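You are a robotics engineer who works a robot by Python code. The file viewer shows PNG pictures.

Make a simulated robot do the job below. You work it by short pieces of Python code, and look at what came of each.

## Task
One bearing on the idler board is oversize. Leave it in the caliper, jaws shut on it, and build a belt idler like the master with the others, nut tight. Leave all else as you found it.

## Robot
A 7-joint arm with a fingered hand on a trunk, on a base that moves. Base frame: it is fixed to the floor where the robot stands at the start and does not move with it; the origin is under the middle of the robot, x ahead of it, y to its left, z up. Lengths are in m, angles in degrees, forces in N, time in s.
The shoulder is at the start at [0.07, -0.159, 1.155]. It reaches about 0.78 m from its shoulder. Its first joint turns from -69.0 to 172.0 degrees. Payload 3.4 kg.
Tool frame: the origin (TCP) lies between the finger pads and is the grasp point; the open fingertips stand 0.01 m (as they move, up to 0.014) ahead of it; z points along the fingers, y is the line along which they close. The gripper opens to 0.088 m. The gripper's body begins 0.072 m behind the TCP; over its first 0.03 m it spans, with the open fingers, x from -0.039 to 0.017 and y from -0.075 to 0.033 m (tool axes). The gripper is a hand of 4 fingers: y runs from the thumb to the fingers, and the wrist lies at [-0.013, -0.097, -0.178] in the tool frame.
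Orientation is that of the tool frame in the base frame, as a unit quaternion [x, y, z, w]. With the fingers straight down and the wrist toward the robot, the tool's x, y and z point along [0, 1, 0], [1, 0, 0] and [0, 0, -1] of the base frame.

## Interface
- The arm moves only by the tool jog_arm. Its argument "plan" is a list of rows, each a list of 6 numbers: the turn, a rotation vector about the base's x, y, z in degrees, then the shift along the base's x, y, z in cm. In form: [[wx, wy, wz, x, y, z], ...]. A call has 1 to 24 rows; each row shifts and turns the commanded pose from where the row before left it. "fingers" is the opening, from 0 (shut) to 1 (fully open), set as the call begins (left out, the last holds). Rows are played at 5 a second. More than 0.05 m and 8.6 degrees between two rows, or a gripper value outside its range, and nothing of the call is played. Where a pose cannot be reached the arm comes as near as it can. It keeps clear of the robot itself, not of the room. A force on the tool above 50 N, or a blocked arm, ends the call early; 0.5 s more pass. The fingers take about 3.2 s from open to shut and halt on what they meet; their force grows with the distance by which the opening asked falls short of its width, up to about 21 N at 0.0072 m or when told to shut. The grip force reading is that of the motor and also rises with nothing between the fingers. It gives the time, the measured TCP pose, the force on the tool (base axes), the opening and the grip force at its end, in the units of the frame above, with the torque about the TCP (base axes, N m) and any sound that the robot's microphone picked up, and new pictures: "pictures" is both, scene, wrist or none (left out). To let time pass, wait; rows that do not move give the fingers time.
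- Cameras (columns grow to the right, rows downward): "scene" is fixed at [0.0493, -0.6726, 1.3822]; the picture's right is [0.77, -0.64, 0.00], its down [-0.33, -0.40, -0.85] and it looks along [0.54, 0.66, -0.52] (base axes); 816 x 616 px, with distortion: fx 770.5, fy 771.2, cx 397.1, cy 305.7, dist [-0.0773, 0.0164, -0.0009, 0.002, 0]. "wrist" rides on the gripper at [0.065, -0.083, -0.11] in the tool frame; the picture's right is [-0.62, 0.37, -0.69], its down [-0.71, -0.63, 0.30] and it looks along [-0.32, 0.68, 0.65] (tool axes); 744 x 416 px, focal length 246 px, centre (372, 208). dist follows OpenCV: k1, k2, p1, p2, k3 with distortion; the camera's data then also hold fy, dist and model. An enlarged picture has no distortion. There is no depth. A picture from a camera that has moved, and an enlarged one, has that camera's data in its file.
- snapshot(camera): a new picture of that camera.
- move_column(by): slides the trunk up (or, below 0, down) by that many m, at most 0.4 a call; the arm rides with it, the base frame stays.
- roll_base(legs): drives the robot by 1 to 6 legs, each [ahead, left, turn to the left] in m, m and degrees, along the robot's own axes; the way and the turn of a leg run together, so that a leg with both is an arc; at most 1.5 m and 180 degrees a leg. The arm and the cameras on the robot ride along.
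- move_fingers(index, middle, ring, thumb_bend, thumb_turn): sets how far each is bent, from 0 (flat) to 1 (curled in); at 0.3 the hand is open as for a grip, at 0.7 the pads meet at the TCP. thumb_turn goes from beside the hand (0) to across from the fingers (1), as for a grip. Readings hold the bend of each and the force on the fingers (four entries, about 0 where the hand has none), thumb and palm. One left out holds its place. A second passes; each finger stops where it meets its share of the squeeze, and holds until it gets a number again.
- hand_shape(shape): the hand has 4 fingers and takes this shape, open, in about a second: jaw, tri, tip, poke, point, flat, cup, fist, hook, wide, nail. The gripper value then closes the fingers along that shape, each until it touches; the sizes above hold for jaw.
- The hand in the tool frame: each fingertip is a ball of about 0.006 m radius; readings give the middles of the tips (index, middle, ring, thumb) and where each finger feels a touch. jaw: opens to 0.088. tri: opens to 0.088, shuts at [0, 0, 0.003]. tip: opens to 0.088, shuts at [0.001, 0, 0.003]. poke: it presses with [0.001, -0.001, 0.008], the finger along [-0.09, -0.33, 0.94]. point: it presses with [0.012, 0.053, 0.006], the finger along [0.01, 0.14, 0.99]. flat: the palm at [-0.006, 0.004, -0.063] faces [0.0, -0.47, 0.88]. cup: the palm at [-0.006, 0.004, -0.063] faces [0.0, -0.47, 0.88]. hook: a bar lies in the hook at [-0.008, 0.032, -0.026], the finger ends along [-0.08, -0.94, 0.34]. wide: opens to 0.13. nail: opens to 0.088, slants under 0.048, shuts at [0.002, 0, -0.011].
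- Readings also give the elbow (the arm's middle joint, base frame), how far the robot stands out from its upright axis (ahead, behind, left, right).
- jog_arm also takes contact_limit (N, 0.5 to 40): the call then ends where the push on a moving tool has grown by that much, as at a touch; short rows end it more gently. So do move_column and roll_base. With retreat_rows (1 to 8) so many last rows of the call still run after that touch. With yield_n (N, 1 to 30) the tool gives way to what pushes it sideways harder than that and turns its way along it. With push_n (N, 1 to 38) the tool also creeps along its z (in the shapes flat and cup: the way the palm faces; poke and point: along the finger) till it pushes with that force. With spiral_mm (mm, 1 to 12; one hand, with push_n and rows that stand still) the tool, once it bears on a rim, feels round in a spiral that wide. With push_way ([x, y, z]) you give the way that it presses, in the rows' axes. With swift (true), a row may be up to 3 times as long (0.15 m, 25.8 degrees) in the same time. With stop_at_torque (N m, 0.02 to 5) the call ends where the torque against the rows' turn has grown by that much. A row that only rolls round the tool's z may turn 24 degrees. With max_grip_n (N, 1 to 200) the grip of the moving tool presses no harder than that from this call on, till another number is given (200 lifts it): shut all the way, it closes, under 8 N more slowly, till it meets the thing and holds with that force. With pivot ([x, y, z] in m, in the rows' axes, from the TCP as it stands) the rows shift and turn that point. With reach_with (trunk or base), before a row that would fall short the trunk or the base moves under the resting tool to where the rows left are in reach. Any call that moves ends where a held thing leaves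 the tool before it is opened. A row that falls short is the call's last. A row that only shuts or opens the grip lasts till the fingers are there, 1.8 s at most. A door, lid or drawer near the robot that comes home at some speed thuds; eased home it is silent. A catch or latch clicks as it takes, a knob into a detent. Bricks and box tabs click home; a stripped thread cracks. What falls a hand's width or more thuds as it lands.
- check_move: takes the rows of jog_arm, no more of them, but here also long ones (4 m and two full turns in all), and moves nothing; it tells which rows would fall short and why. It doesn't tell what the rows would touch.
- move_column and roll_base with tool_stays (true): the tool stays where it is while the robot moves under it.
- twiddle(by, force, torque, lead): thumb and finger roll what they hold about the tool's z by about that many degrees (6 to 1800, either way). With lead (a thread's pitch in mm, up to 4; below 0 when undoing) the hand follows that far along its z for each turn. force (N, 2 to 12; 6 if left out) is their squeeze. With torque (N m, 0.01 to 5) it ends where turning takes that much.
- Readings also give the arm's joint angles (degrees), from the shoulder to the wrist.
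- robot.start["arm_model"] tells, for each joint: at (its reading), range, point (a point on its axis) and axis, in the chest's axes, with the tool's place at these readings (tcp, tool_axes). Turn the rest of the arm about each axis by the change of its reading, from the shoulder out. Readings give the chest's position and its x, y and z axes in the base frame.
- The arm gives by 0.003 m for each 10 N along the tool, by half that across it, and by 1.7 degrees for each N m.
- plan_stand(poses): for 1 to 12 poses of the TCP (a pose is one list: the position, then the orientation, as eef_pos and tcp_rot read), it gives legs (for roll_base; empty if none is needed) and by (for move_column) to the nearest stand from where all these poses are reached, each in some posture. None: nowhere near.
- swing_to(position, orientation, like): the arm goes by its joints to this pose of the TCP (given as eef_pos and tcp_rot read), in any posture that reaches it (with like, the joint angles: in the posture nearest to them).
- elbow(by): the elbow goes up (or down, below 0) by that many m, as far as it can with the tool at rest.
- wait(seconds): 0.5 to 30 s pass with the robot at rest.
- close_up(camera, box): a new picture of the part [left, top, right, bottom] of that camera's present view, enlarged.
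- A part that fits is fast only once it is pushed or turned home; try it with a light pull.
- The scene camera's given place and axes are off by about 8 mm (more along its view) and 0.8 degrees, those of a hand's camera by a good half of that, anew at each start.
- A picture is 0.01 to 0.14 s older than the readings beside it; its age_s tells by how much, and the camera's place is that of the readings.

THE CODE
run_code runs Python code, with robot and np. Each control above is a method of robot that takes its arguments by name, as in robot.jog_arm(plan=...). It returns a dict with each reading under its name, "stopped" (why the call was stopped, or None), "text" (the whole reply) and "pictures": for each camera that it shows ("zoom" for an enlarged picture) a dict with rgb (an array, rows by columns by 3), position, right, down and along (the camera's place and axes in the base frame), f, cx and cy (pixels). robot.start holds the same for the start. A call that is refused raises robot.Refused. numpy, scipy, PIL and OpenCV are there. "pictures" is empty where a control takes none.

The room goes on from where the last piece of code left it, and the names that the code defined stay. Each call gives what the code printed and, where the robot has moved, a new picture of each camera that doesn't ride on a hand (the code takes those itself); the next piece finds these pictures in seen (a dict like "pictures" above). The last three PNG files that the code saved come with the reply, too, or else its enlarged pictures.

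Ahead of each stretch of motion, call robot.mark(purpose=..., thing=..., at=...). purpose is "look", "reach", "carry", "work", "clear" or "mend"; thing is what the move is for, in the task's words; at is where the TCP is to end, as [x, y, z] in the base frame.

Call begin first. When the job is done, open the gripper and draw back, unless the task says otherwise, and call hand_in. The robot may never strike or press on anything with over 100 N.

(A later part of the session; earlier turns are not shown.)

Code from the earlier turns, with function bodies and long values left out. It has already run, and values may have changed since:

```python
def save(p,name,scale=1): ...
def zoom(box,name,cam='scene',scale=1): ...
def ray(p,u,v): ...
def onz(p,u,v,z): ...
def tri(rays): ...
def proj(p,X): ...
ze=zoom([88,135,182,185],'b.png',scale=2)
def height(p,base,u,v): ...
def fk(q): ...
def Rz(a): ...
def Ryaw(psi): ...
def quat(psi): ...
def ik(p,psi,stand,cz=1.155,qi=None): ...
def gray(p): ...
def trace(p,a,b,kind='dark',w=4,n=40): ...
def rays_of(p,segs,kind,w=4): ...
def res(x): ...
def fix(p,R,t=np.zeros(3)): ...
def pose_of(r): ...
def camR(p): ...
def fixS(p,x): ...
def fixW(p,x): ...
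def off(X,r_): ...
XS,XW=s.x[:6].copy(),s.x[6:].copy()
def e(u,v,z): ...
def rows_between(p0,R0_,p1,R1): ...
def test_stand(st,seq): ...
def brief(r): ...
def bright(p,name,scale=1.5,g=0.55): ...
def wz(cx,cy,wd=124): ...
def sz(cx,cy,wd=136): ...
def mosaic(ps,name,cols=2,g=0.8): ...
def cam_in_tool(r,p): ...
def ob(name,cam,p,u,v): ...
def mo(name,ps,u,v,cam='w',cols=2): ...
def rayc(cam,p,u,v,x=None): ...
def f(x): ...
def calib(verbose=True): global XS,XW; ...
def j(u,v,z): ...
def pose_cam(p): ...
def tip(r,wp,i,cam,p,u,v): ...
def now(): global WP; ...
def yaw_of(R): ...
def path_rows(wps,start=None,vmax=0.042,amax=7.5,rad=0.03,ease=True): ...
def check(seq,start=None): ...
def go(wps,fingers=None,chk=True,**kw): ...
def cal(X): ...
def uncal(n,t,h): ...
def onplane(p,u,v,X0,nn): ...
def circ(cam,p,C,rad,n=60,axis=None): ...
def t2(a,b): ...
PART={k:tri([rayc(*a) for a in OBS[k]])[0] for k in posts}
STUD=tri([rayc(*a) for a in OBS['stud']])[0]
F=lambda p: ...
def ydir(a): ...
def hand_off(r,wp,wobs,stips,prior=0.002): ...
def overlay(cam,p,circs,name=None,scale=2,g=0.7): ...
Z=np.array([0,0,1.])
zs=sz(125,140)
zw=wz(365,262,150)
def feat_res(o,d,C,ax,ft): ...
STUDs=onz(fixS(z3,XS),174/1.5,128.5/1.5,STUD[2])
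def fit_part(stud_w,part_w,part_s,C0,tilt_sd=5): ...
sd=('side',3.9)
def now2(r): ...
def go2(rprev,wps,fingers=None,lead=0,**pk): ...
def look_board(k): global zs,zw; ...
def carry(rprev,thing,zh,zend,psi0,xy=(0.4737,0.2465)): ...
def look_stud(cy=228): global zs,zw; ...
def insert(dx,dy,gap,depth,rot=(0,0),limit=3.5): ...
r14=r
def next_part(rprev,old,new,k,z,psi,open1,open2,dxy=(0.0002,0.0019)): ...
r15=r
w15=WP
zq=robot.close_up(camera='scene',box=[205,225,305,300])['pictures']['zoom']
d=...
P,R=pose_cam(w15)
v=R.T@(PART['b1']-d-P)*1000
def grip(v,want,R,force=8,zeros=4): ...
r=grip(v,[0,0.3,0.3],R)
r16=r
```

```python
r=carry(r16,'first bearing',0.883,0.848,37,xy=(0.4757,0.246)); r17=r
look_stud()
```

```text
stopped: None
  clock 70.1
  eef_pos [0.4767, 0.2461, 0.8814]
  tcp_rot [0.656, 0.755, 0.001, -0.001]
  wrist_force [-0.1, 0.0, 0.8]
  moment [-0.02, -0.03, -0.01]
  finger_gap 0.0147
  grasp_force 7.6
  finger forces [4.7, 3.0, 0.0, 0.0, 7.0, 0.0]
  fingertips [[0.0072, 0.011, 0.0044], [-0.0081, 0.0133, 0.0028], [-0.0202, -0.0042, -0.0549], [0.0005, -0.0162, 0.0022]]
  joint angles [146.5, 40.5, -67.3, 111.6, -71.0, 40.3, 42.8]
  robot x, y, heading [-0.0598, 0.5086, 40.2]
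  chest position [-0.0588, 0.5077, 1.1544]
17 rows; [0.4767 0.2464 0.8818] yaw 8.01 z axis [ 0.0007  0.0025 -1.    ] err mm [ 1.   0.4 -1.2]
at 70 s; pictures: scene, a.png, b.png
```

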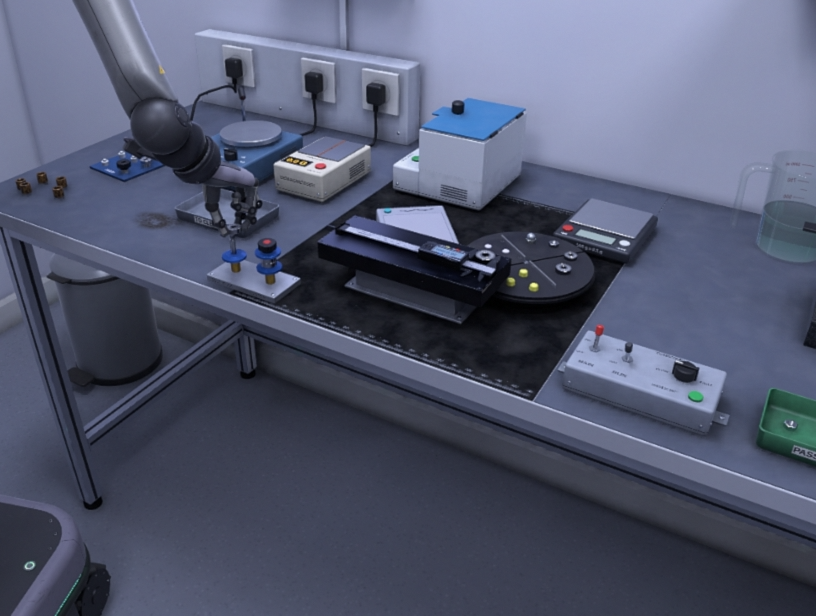

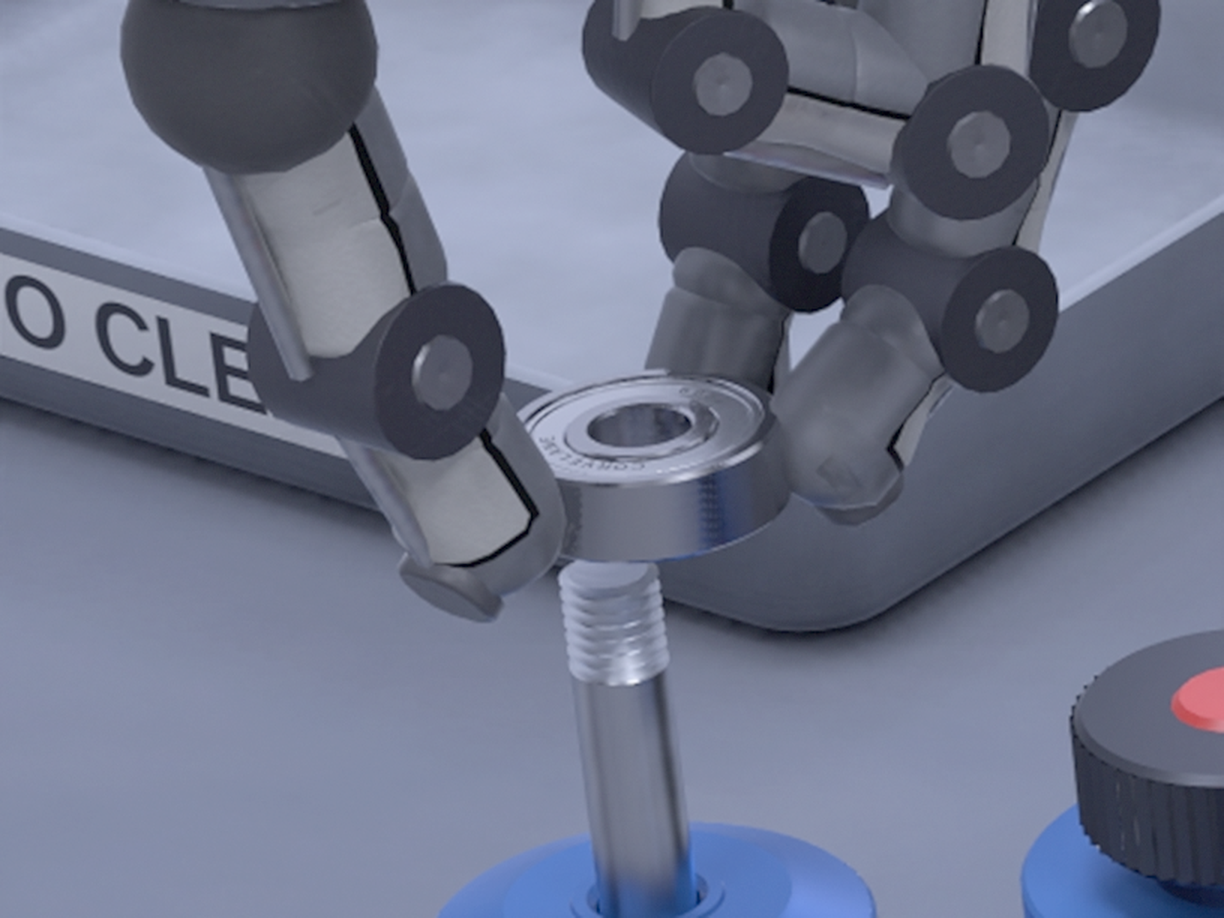

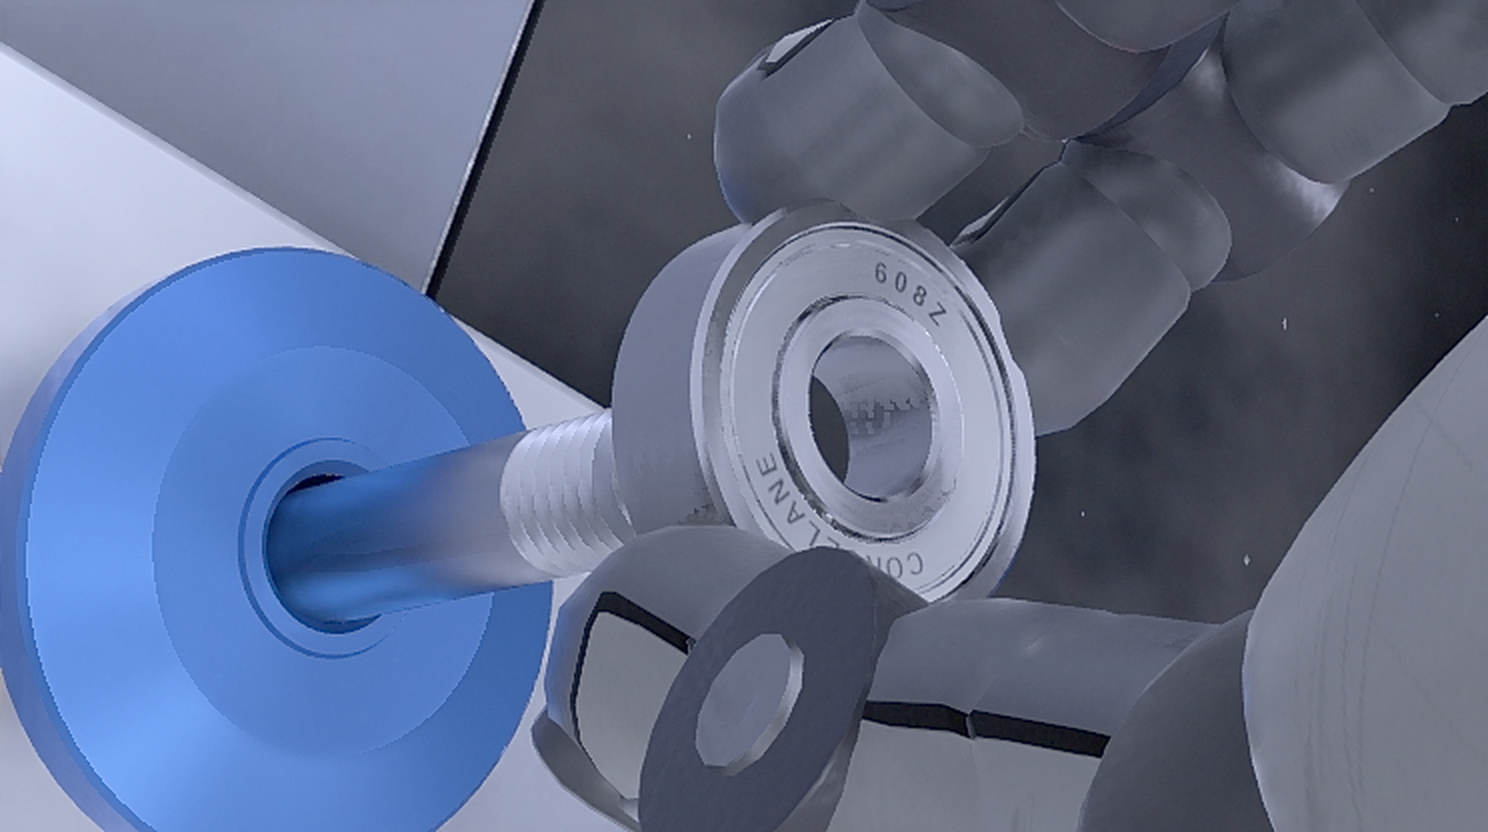

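```python
te=('e',-0.5,11);be=('e',-6.5,11)
B1W=[(('c',-0.5),871,418),(te,690,385),(te,1036,465),(te,815,199),(te,1000,582),(be,611,420),(be,640,300)]
C,ax=fit_part([(sd,350,476),(sd,510,436),(sd,380,617),(sd,540,582),(('e',-8.2,3.9),500,490),(('e',-0.7,3.9),592,470)],B1W,
 [(('c',0),640,423),(te,625,486),(('e',0,10.5),650,371),(be,635,561),(be,740,540),(('side',11),789,490)],STUDs+0.012*Z,tilt_sd=10)
print('bottom rel stud',(C-0.007*ax-STUDs)*1000)
overlay('s',zs,[(C-0.0005*ax,0.011,ax),(C-0.0065*ax,0.011,ax),(C,0.0043,ax)],'a.png',scale=1.5);
```

```text
res [ 0.5 -0.1  0.6 -0.6  0.4 -1.  -0.   0.5 -0.3  0.4  1.3 -0.7 -1.   0.8
  0.3 -0.5 -0.4 -1.3 -1.9  0.1  1.6  1.6 -0.3  0.1 -1.2 -0.1 -0.4  0.4
 -0.2  0.1  0.2]
cam off [ 0.1 -1.8 -0.1] [-0.08  0.08 -0.06]
top rel stud mm [ 3.38 -1.51 12.56] tilt deg (top toward x,y) [1.4 2.4]
bottom rel stud [ 3.2115 -1.8009  5.5729]
at 70 s; pictures: a.png
```

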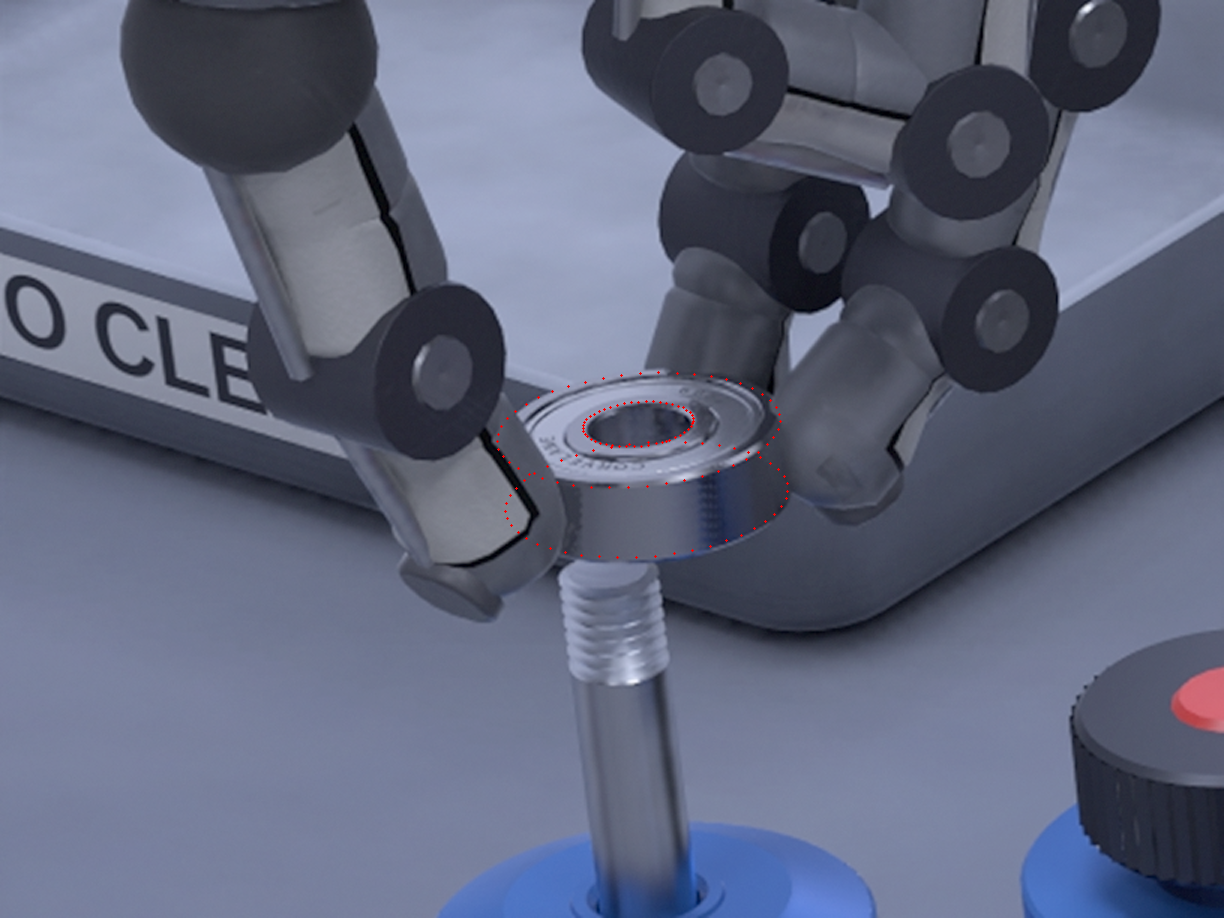

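```python
r=robot.jog_arm(plan=[[1.2,-0.7,0,-0.16,0.09,-0.15]]*2,pivot=[0,0,-0.006]); brief(r); print(now2(r)[0])
look_stud()
```

```text
stopped: None
  clock 70.9
  eef_pos [0.4732, 0.2462, 0.8787]
  tcp_rot [0.655, 0.755, 0.023, -0.008]
  wrist_force [-0.3, 0.8, -0.1]
  moment [0.01, 0.01, 0.0]
  finger_gap 0.0147
  grasp_force 7.8
  finger forces [4.6, 3.0, 0.1, 0.0, 7.0, 0.0]
  fingertips [[0.0072, 0.011, 0.0044], [-0.0081, 0.0133, 0.0028], [-0.0202, -0.0042, -0.0549], [0.0005, -0.0162, 0.0022]]
  joint angles [147.5, 42.3, -68.4, 111.5, -71.4, 42.9, 42.6]
  robot x, y, heading [-0.0598, 0.5086, 40.2]
  chest position [-0.0589, 0.5075, 1.1544]
[0.4728 0.2461 0.8793]
at 71 s; pictures: scene, a.png, b.png
```

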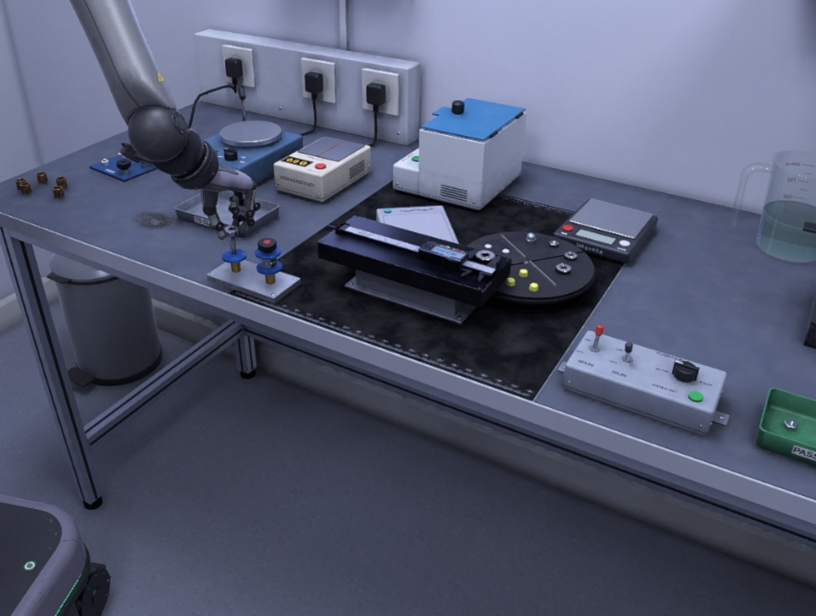

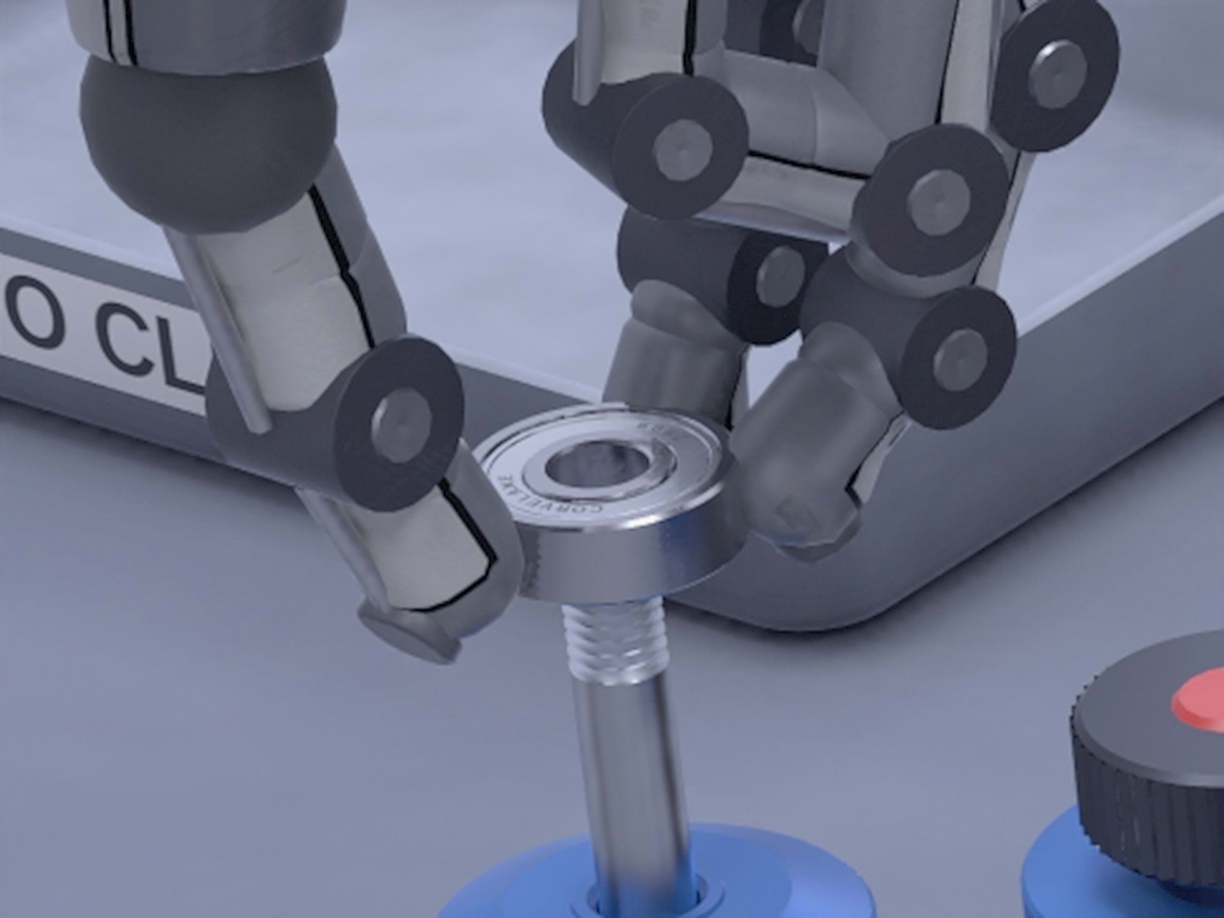

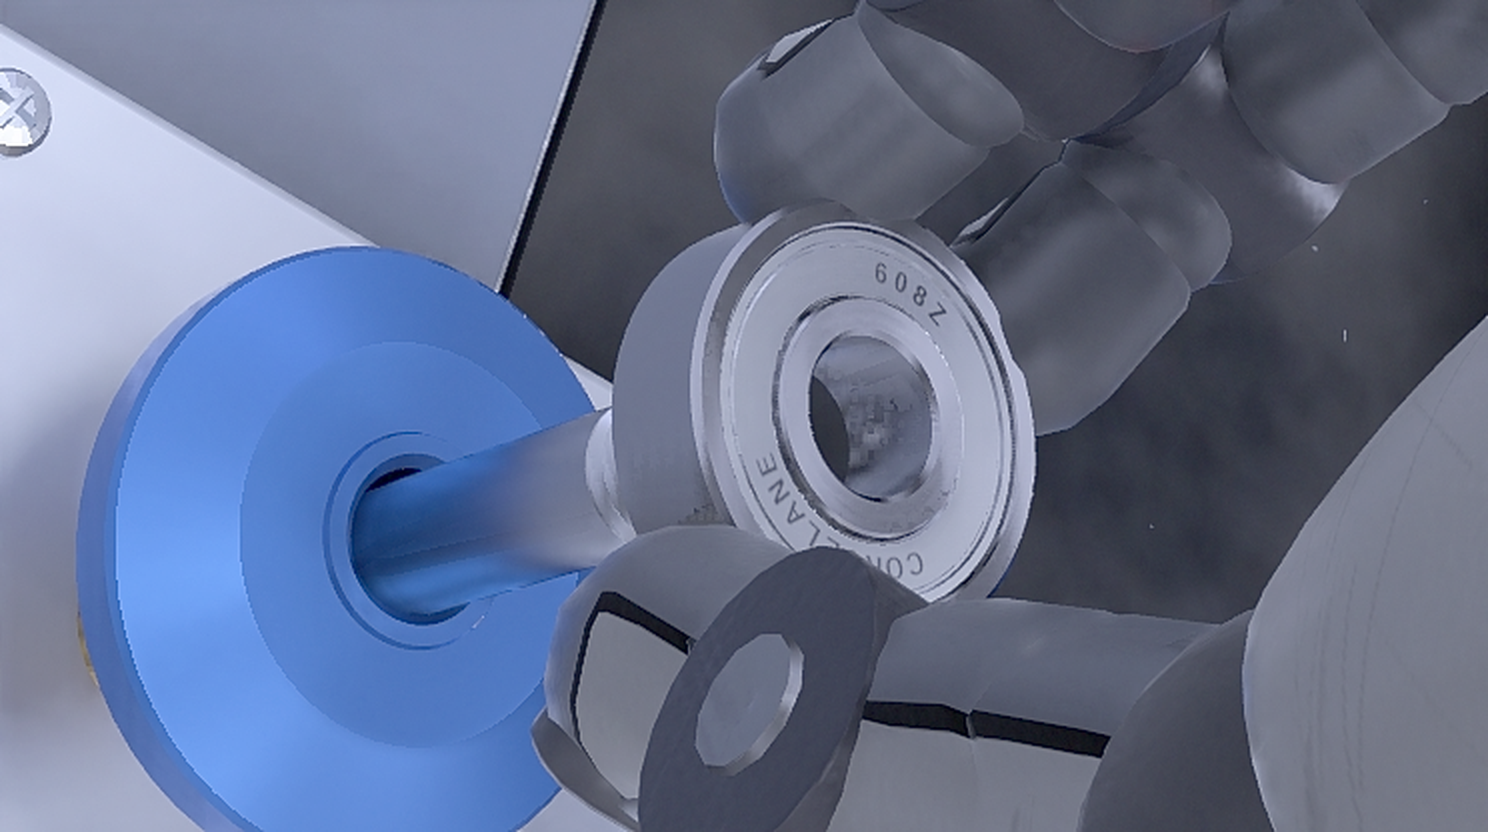

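```python
C,ax=fit_part([(sd,430,468),(sd,590,414),(sd,465,605),(sd,585,569),(('e',-8.2,3.9),585,468)],B1W,
 [(('c',0),598,463),(te,585,531),(('e',0,10.5),605,403),(be,595,604),(be,700,580),(('side',11),748,527)],STUDs+0.010*Z,tilt_sd=10)
b=(C-0.007*ax-STUDs)*1000;print('bottom rel stud',b)
def insert2(b,depth,limit=3.5):
    assert np.hypot(b[0],b[1])<2.2
    first=max(b[2]-1.8,0.2)
    rows=[[0,0,0,-b[0]/10,-b[1]/10,-first/10]]+[[0,0,0,0,0,-0.17]]*3
    rest=b[2]+depth-first-5.1;n=int(np.ceil(rest/4.5))
    rows+=[[0,0,0,0,0,-rest/n/10]]*n
    r=robot.jog_arm(plan=[[float(v) for v in x] for x in rows],contact_limit=limit); brief(r); print(now2(r)[0]); return r
r=insert2(b,28.7); r18=r
look_stud(cy=245)
```

```text
res [ 0.1 -0.2  0.3 -0.5 -0.2 -0.1  0.5 -0.3  0.   1.1 -0.6 -0.9  0.8  0.4
 -0.1 -0.2 -0.4 -1.8  0.3  1.5  1.1 -0.2  0.4 -0.2 -0.2  0.1  0.2  0.
 -0.   0. ]
cam off [ 0.6 -0.3 -0.3] [0.03 0.05 0.  ]
top rel stud mm [-0.15 -0.62  9.91] tilt deg (top toward x,y) [-0.15  0.  ]
bottom rel stud [-0.1345 -0.6235  2.9149]
stopped: None
  clock 73.4
  eef_pos [0.4725, 0.2477, 0.8473]
  tcp_rot [0.655, 0.755, 0.023, -0.008]
  wrist_force [0.8, 1.3, 1.6]
  moment [0.03, -0.04, 0.04]
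  finger_gap 0.0147
  grasp_force 8.0
  finger forces [5.0, 4.4, 0.0, 0.0, 7.4, 0.0]
  fingertips [[0.0083, 0.0115, 0.0036], [-0.0081, 0.0133, 0.0028], [-0.0202, -0.0042, -0.0549], [0.0004, -0.0159, 0.0023]]
  joint angles [144.7, 47.5, -64.7, 109.1, -67.2, 42.4, 37.3]
  robot x, y, heading [-0.0598, 0.5086, 40.2]
  chest position [-0.0589, 0.5077, 1.1544]
[0.4726 0.2478 0.8483]
at 73 s; pictures: scene, a.png, b.png
```

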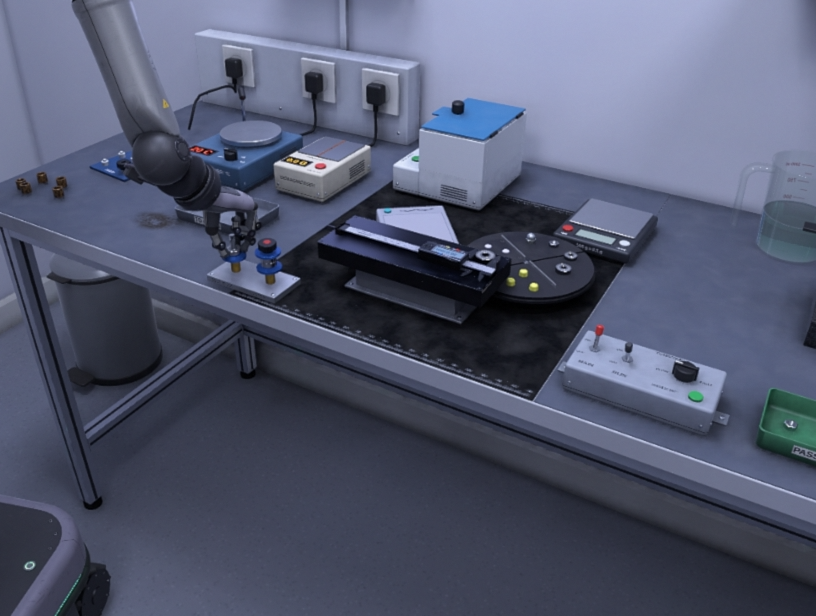

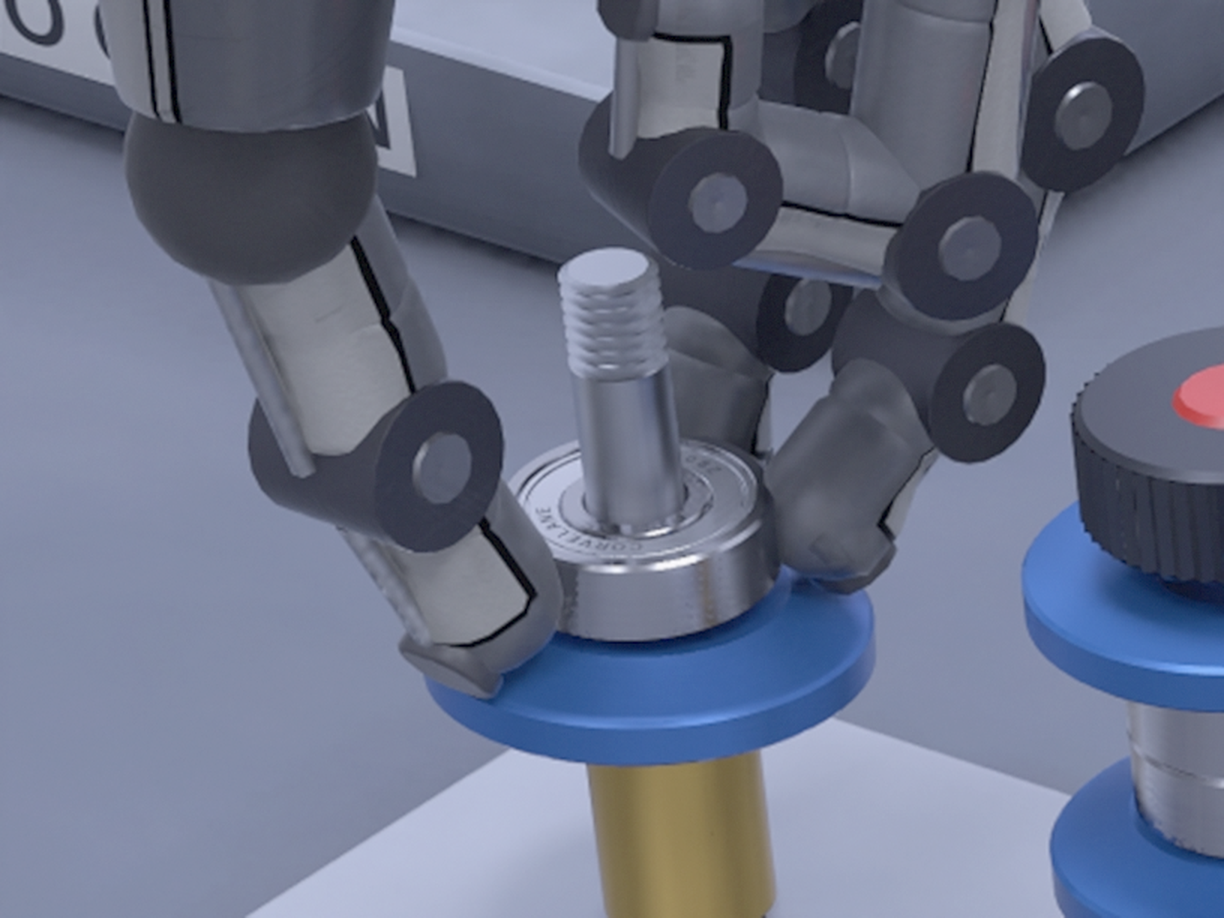

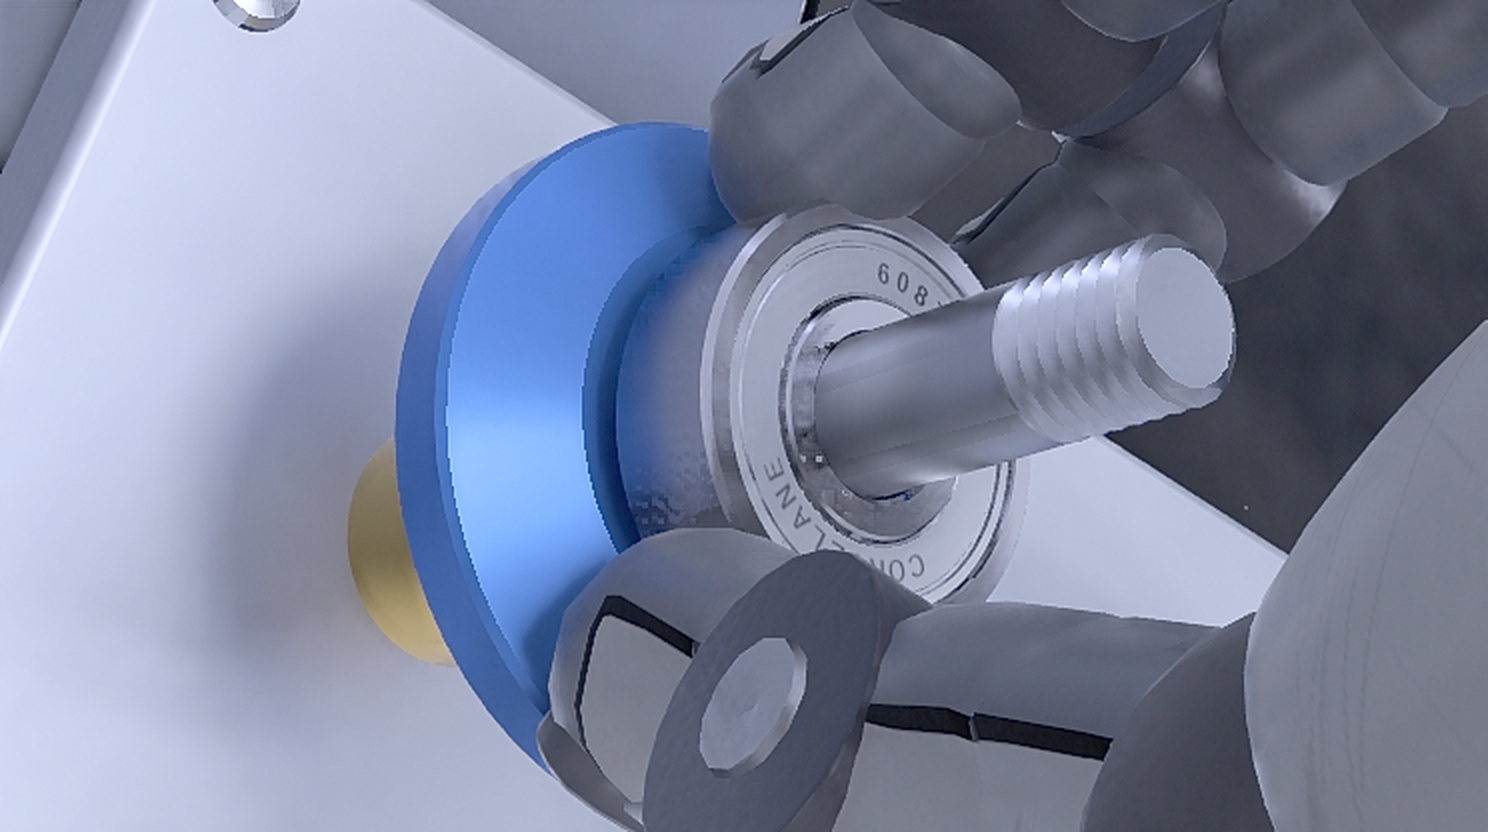

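```python
X=PART['b2']
for a in (75,82):
    print(a,check([([0.473,0.247,0.915],8),([0.505,0.52,0.915],45),([X[0],X[1],0.875],a),([X[0],X[1],0.821],a),([X[0],X[1],0.875],a),([0.505,0.52,0.91],45),([STUD[0],STUD[1],0.91],8),([STUD[0],STUD[1],0.85],8)]).split('\n')[0])
```

```text
75 every row is in reach
82 every row is in reach
at 73 s; pictures: scene
```

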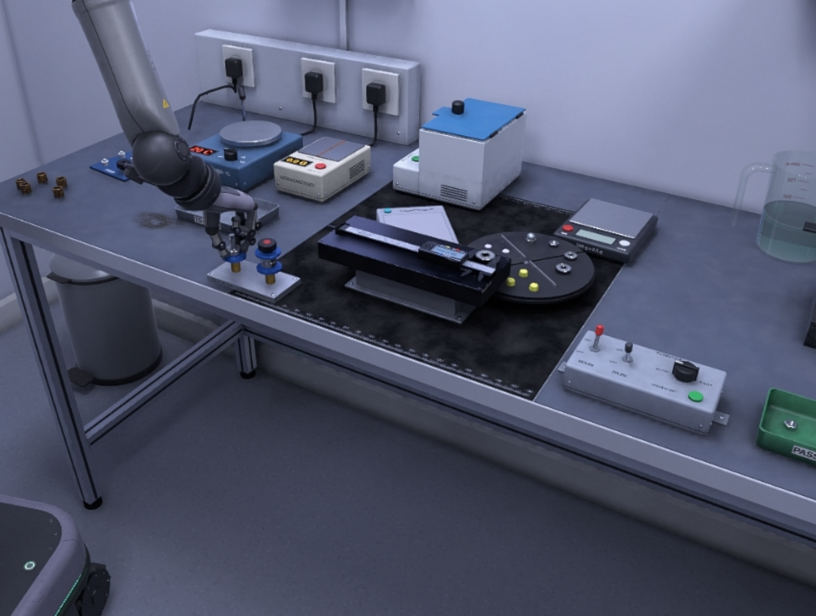

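```python
def next_part(rprev,old,new,k,z,psi,open1,open2,dxy=(0.0002,0.001)):
    p,R=now2(rprev)
    robot.mark(purpose='clear',thing=old,at=[float(p[0]),float(p[1]),0.90])
    r=robot.jog_arm(plan=[[0]*6],fingers=open1); print(r['finger_gap'],r['finger forces'])
    assert max(r['finger forces'])<0.8
    G=PART[k]+[dxy[0],dxy[1],0]; G[2]=z
    robot.mark(purpose='reach',thing=new,at=G.tolist())
    r=go2(r,[([p[0],p[1],0.915],8),([0.50,0.50,0.915],(8+psi)/2),([G[0],G[1],0.878],psi),(G,psi)],fingers=open2,vmax=0.045,rad=[0.022,0.08,0.022])
    look_board(k); print(proj(fixW(zw,XW),PART[k])*2); return r
r=next_part(r18,'first bearing','second bearing','b2',0.822,81,0.36,None); r19=r; w19=WP
zq=robot.close_up(camera='scene',box=[205,225,305,300])['pictures']['zoom'];bright(zq,'c.png',1,0.7)
```

```text
0.0312 [0.1, 0.0, 0.1, 0.0, 0.0, 0.0]
stopped: None
  clock 79.7
  eef_pos [0.5332, 0.7092, 0.8211]
  tcp_rot [0.078, 0.997, 0.004, 0.0]
  wrist_force [0.8, 0.1, 0.1]
  moment [0.0, 0.03, 0.02]
  finger_gap 0.0313
  grasp_force 0.0
  finger forces [0.0, 0.0, 0.1, 0.0, 0.1, 0.0]
  fingertips [[0.0069, 0.0226, 0.0037], [-0.0079, 0.0218, 0.0031], [-0.0206, -0.0062, -0.0459], [0.0001, -0.0233, 0.0031]]
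  joint angles [108.5, 9.0, -16.3, 73.4, -98.3, 41.6, 59.7]
  robot x, y, heading [-0.0598, 0.5086, 40.2]
  chest position [-0.0578, 0.5096, 1.1562]
19 rows; [0.5328 0.7093 0.8223] yaw 81.04 z axis [ 0.0023  0.0084 -1.    ] err mm [ 0.7 -1.2  0.3]
[737.4975 446.174 ]
at 80 s; pictures: scene, a.png, b.png, c.png
```

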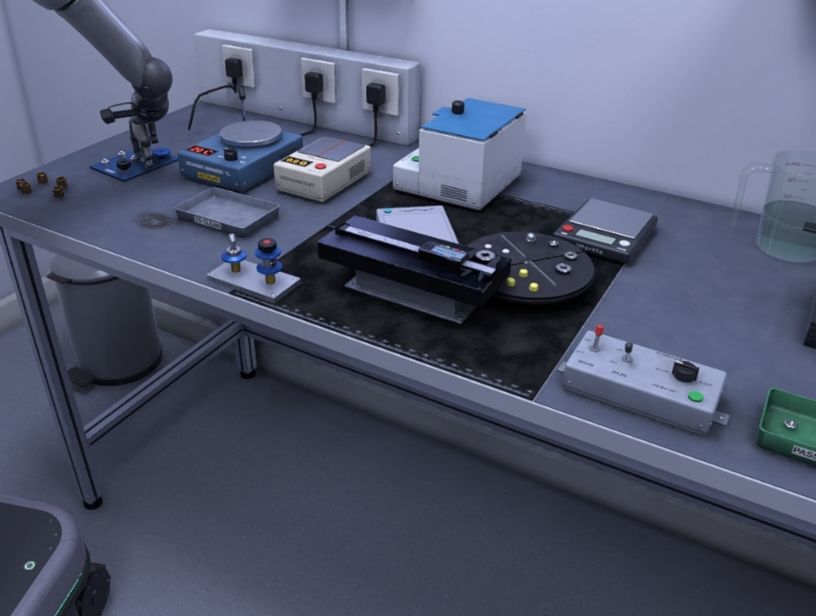

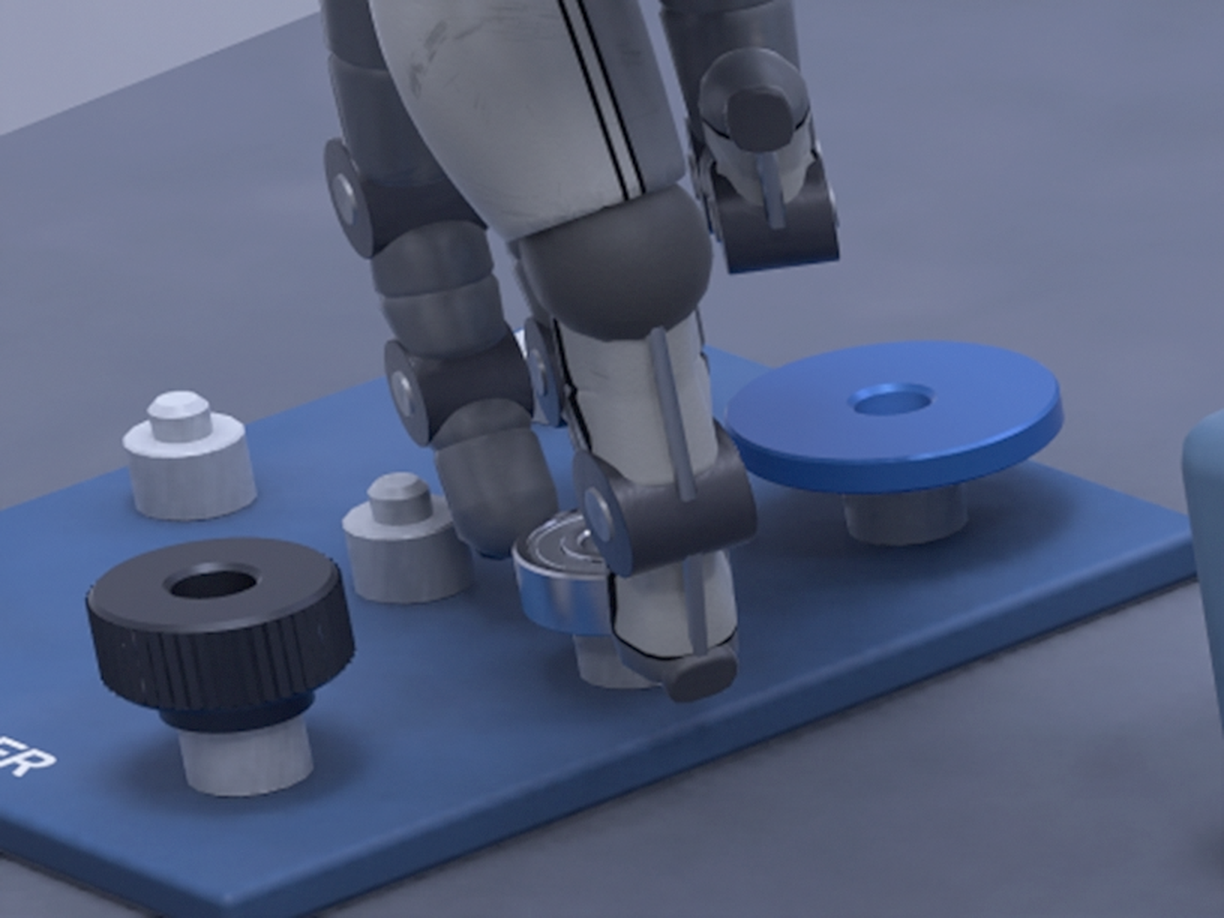

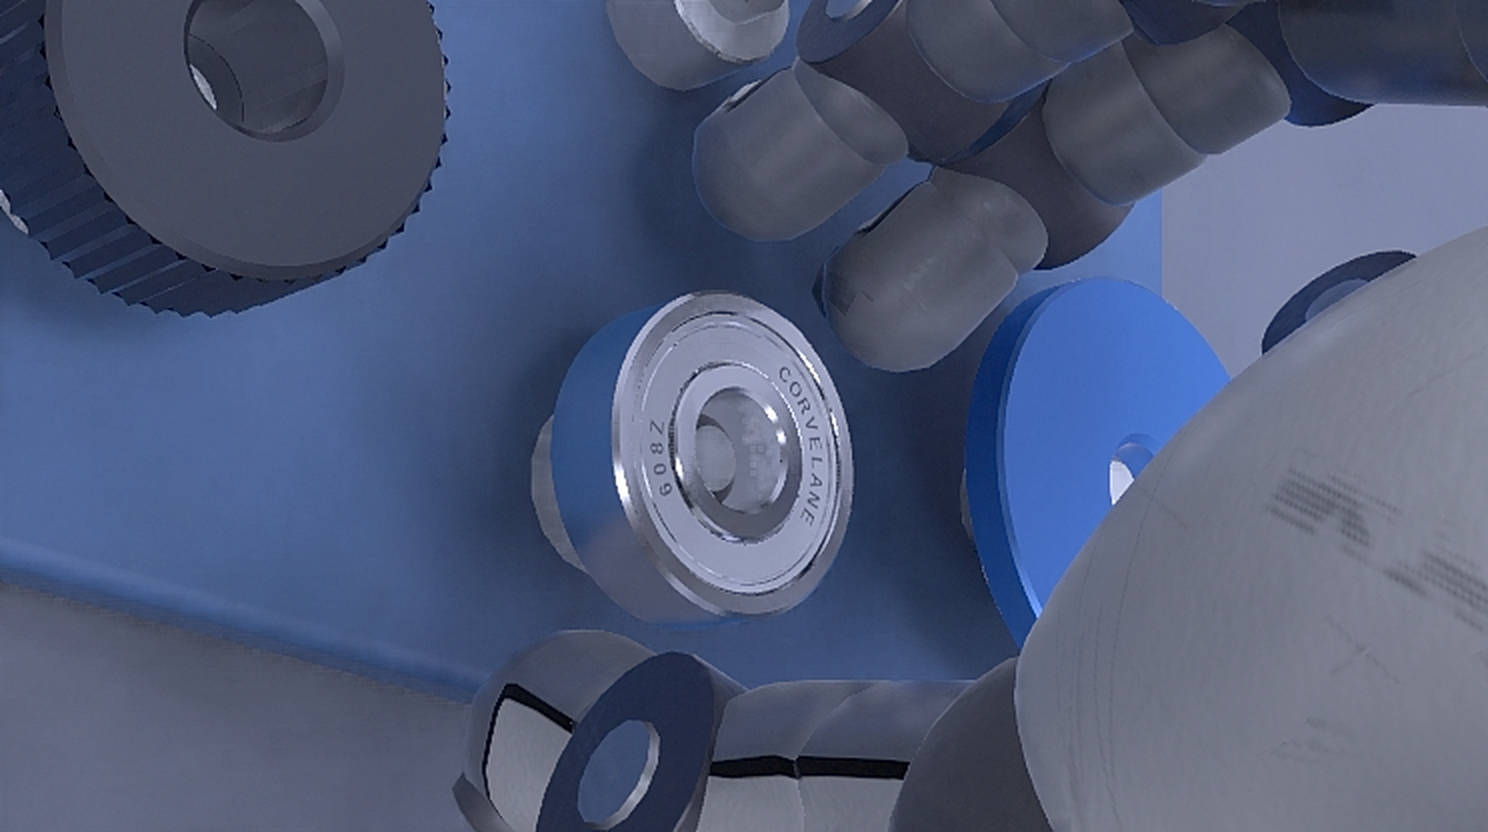

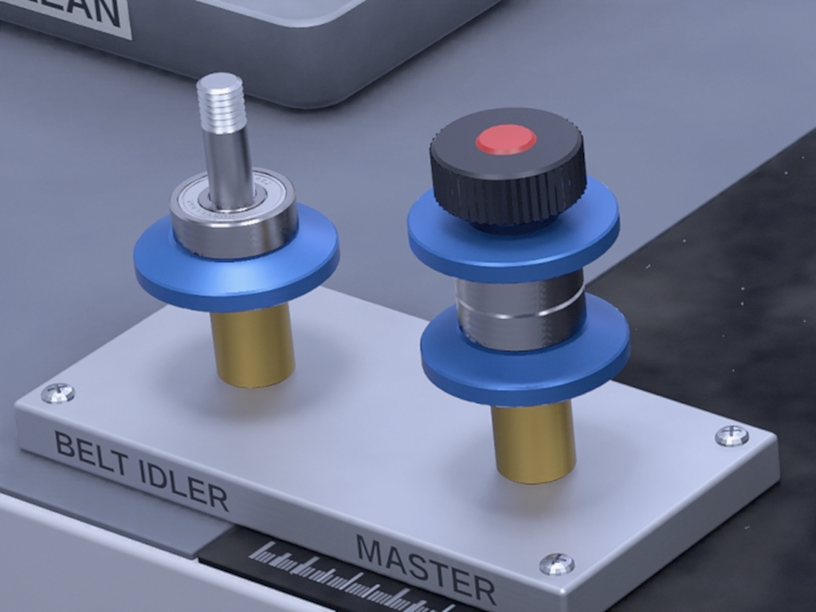

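```python
Xb=onz(fixS(ze,XS),1009/2,600/2,0.8228);print(Xb,PART['b2'],onz(fixS(ze,XS),580/2,440/2,0.8228),PART['b1'])
d=hand_off(r19,w19,[(PART['b2'],zw,740/2,451/2)],[(3,zs,675/1.5,628/1.5),(0,zs,504/1.5,503/1.5),(2,zs,753/1.5,101/1.5)])
P,R=pose_cam(w19);v=R.T@(PART['b2']-d-P)*1000;print('top in tool',v)
r=grip(v,[0,0.0,-0.2],R,zeros=3); r20=r
look_board('b2')
```

```text
[0.5317 0.7083 0.8228] [0.5319 0.7095 0.8221] [0.5125 0.7842 0.8228] [0.5122 0.7839 0.8228]
offset mm [-0.93 -0.5   1.28] res [-0.5 -0.3  0.6 -0.7 -0.1 -0.5 -0.4 -0.1 -0.6 -0.2  0.1  0.1 -0.9 -0.1
 -1. ]
top in tool [-0.4128  0.6217  1.5806]
shift cm [ 0.0512  0.0565 -0.1774]
stopped: None
  clock 81.0
  eef_pos [0.5333, 0.7121, 0.8214]
  tcp_rot [0.078, 0.997, 0.004, 0.0]
  wrist_force [0.5, 0.3, 0.3]
  moment [0.0, -0.01, 0.0]
  finger_gap 0.0146
  grasp_force 5.3
  finger forces [3.6, 2.1, 0.0, 0.0, 5.5, 0.0]
  fingertips [[0.0073, 0.0112, 0.0043], [-0.008, 0.0111, 0.0034], [-0.0208, -0.0056, -0.0468], [0.0003, -0.0177, 0.0032]]
  joint angles [108.0, 8.9, -16.2, 72.9, -98.3, 41.6, 59.9]
  robot x, y, heading [-0.0598, 0.5086, 40.2]
  chest position [-0.058, 0.5096, 1.1562]
[[0.0051, 0.0068, 0.0039], [-0.006, 0.008, 0.0026], None, [0.0001, -0.013, 0.0033]]
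at 81 s; pictures: scene, a.png, b.png
```

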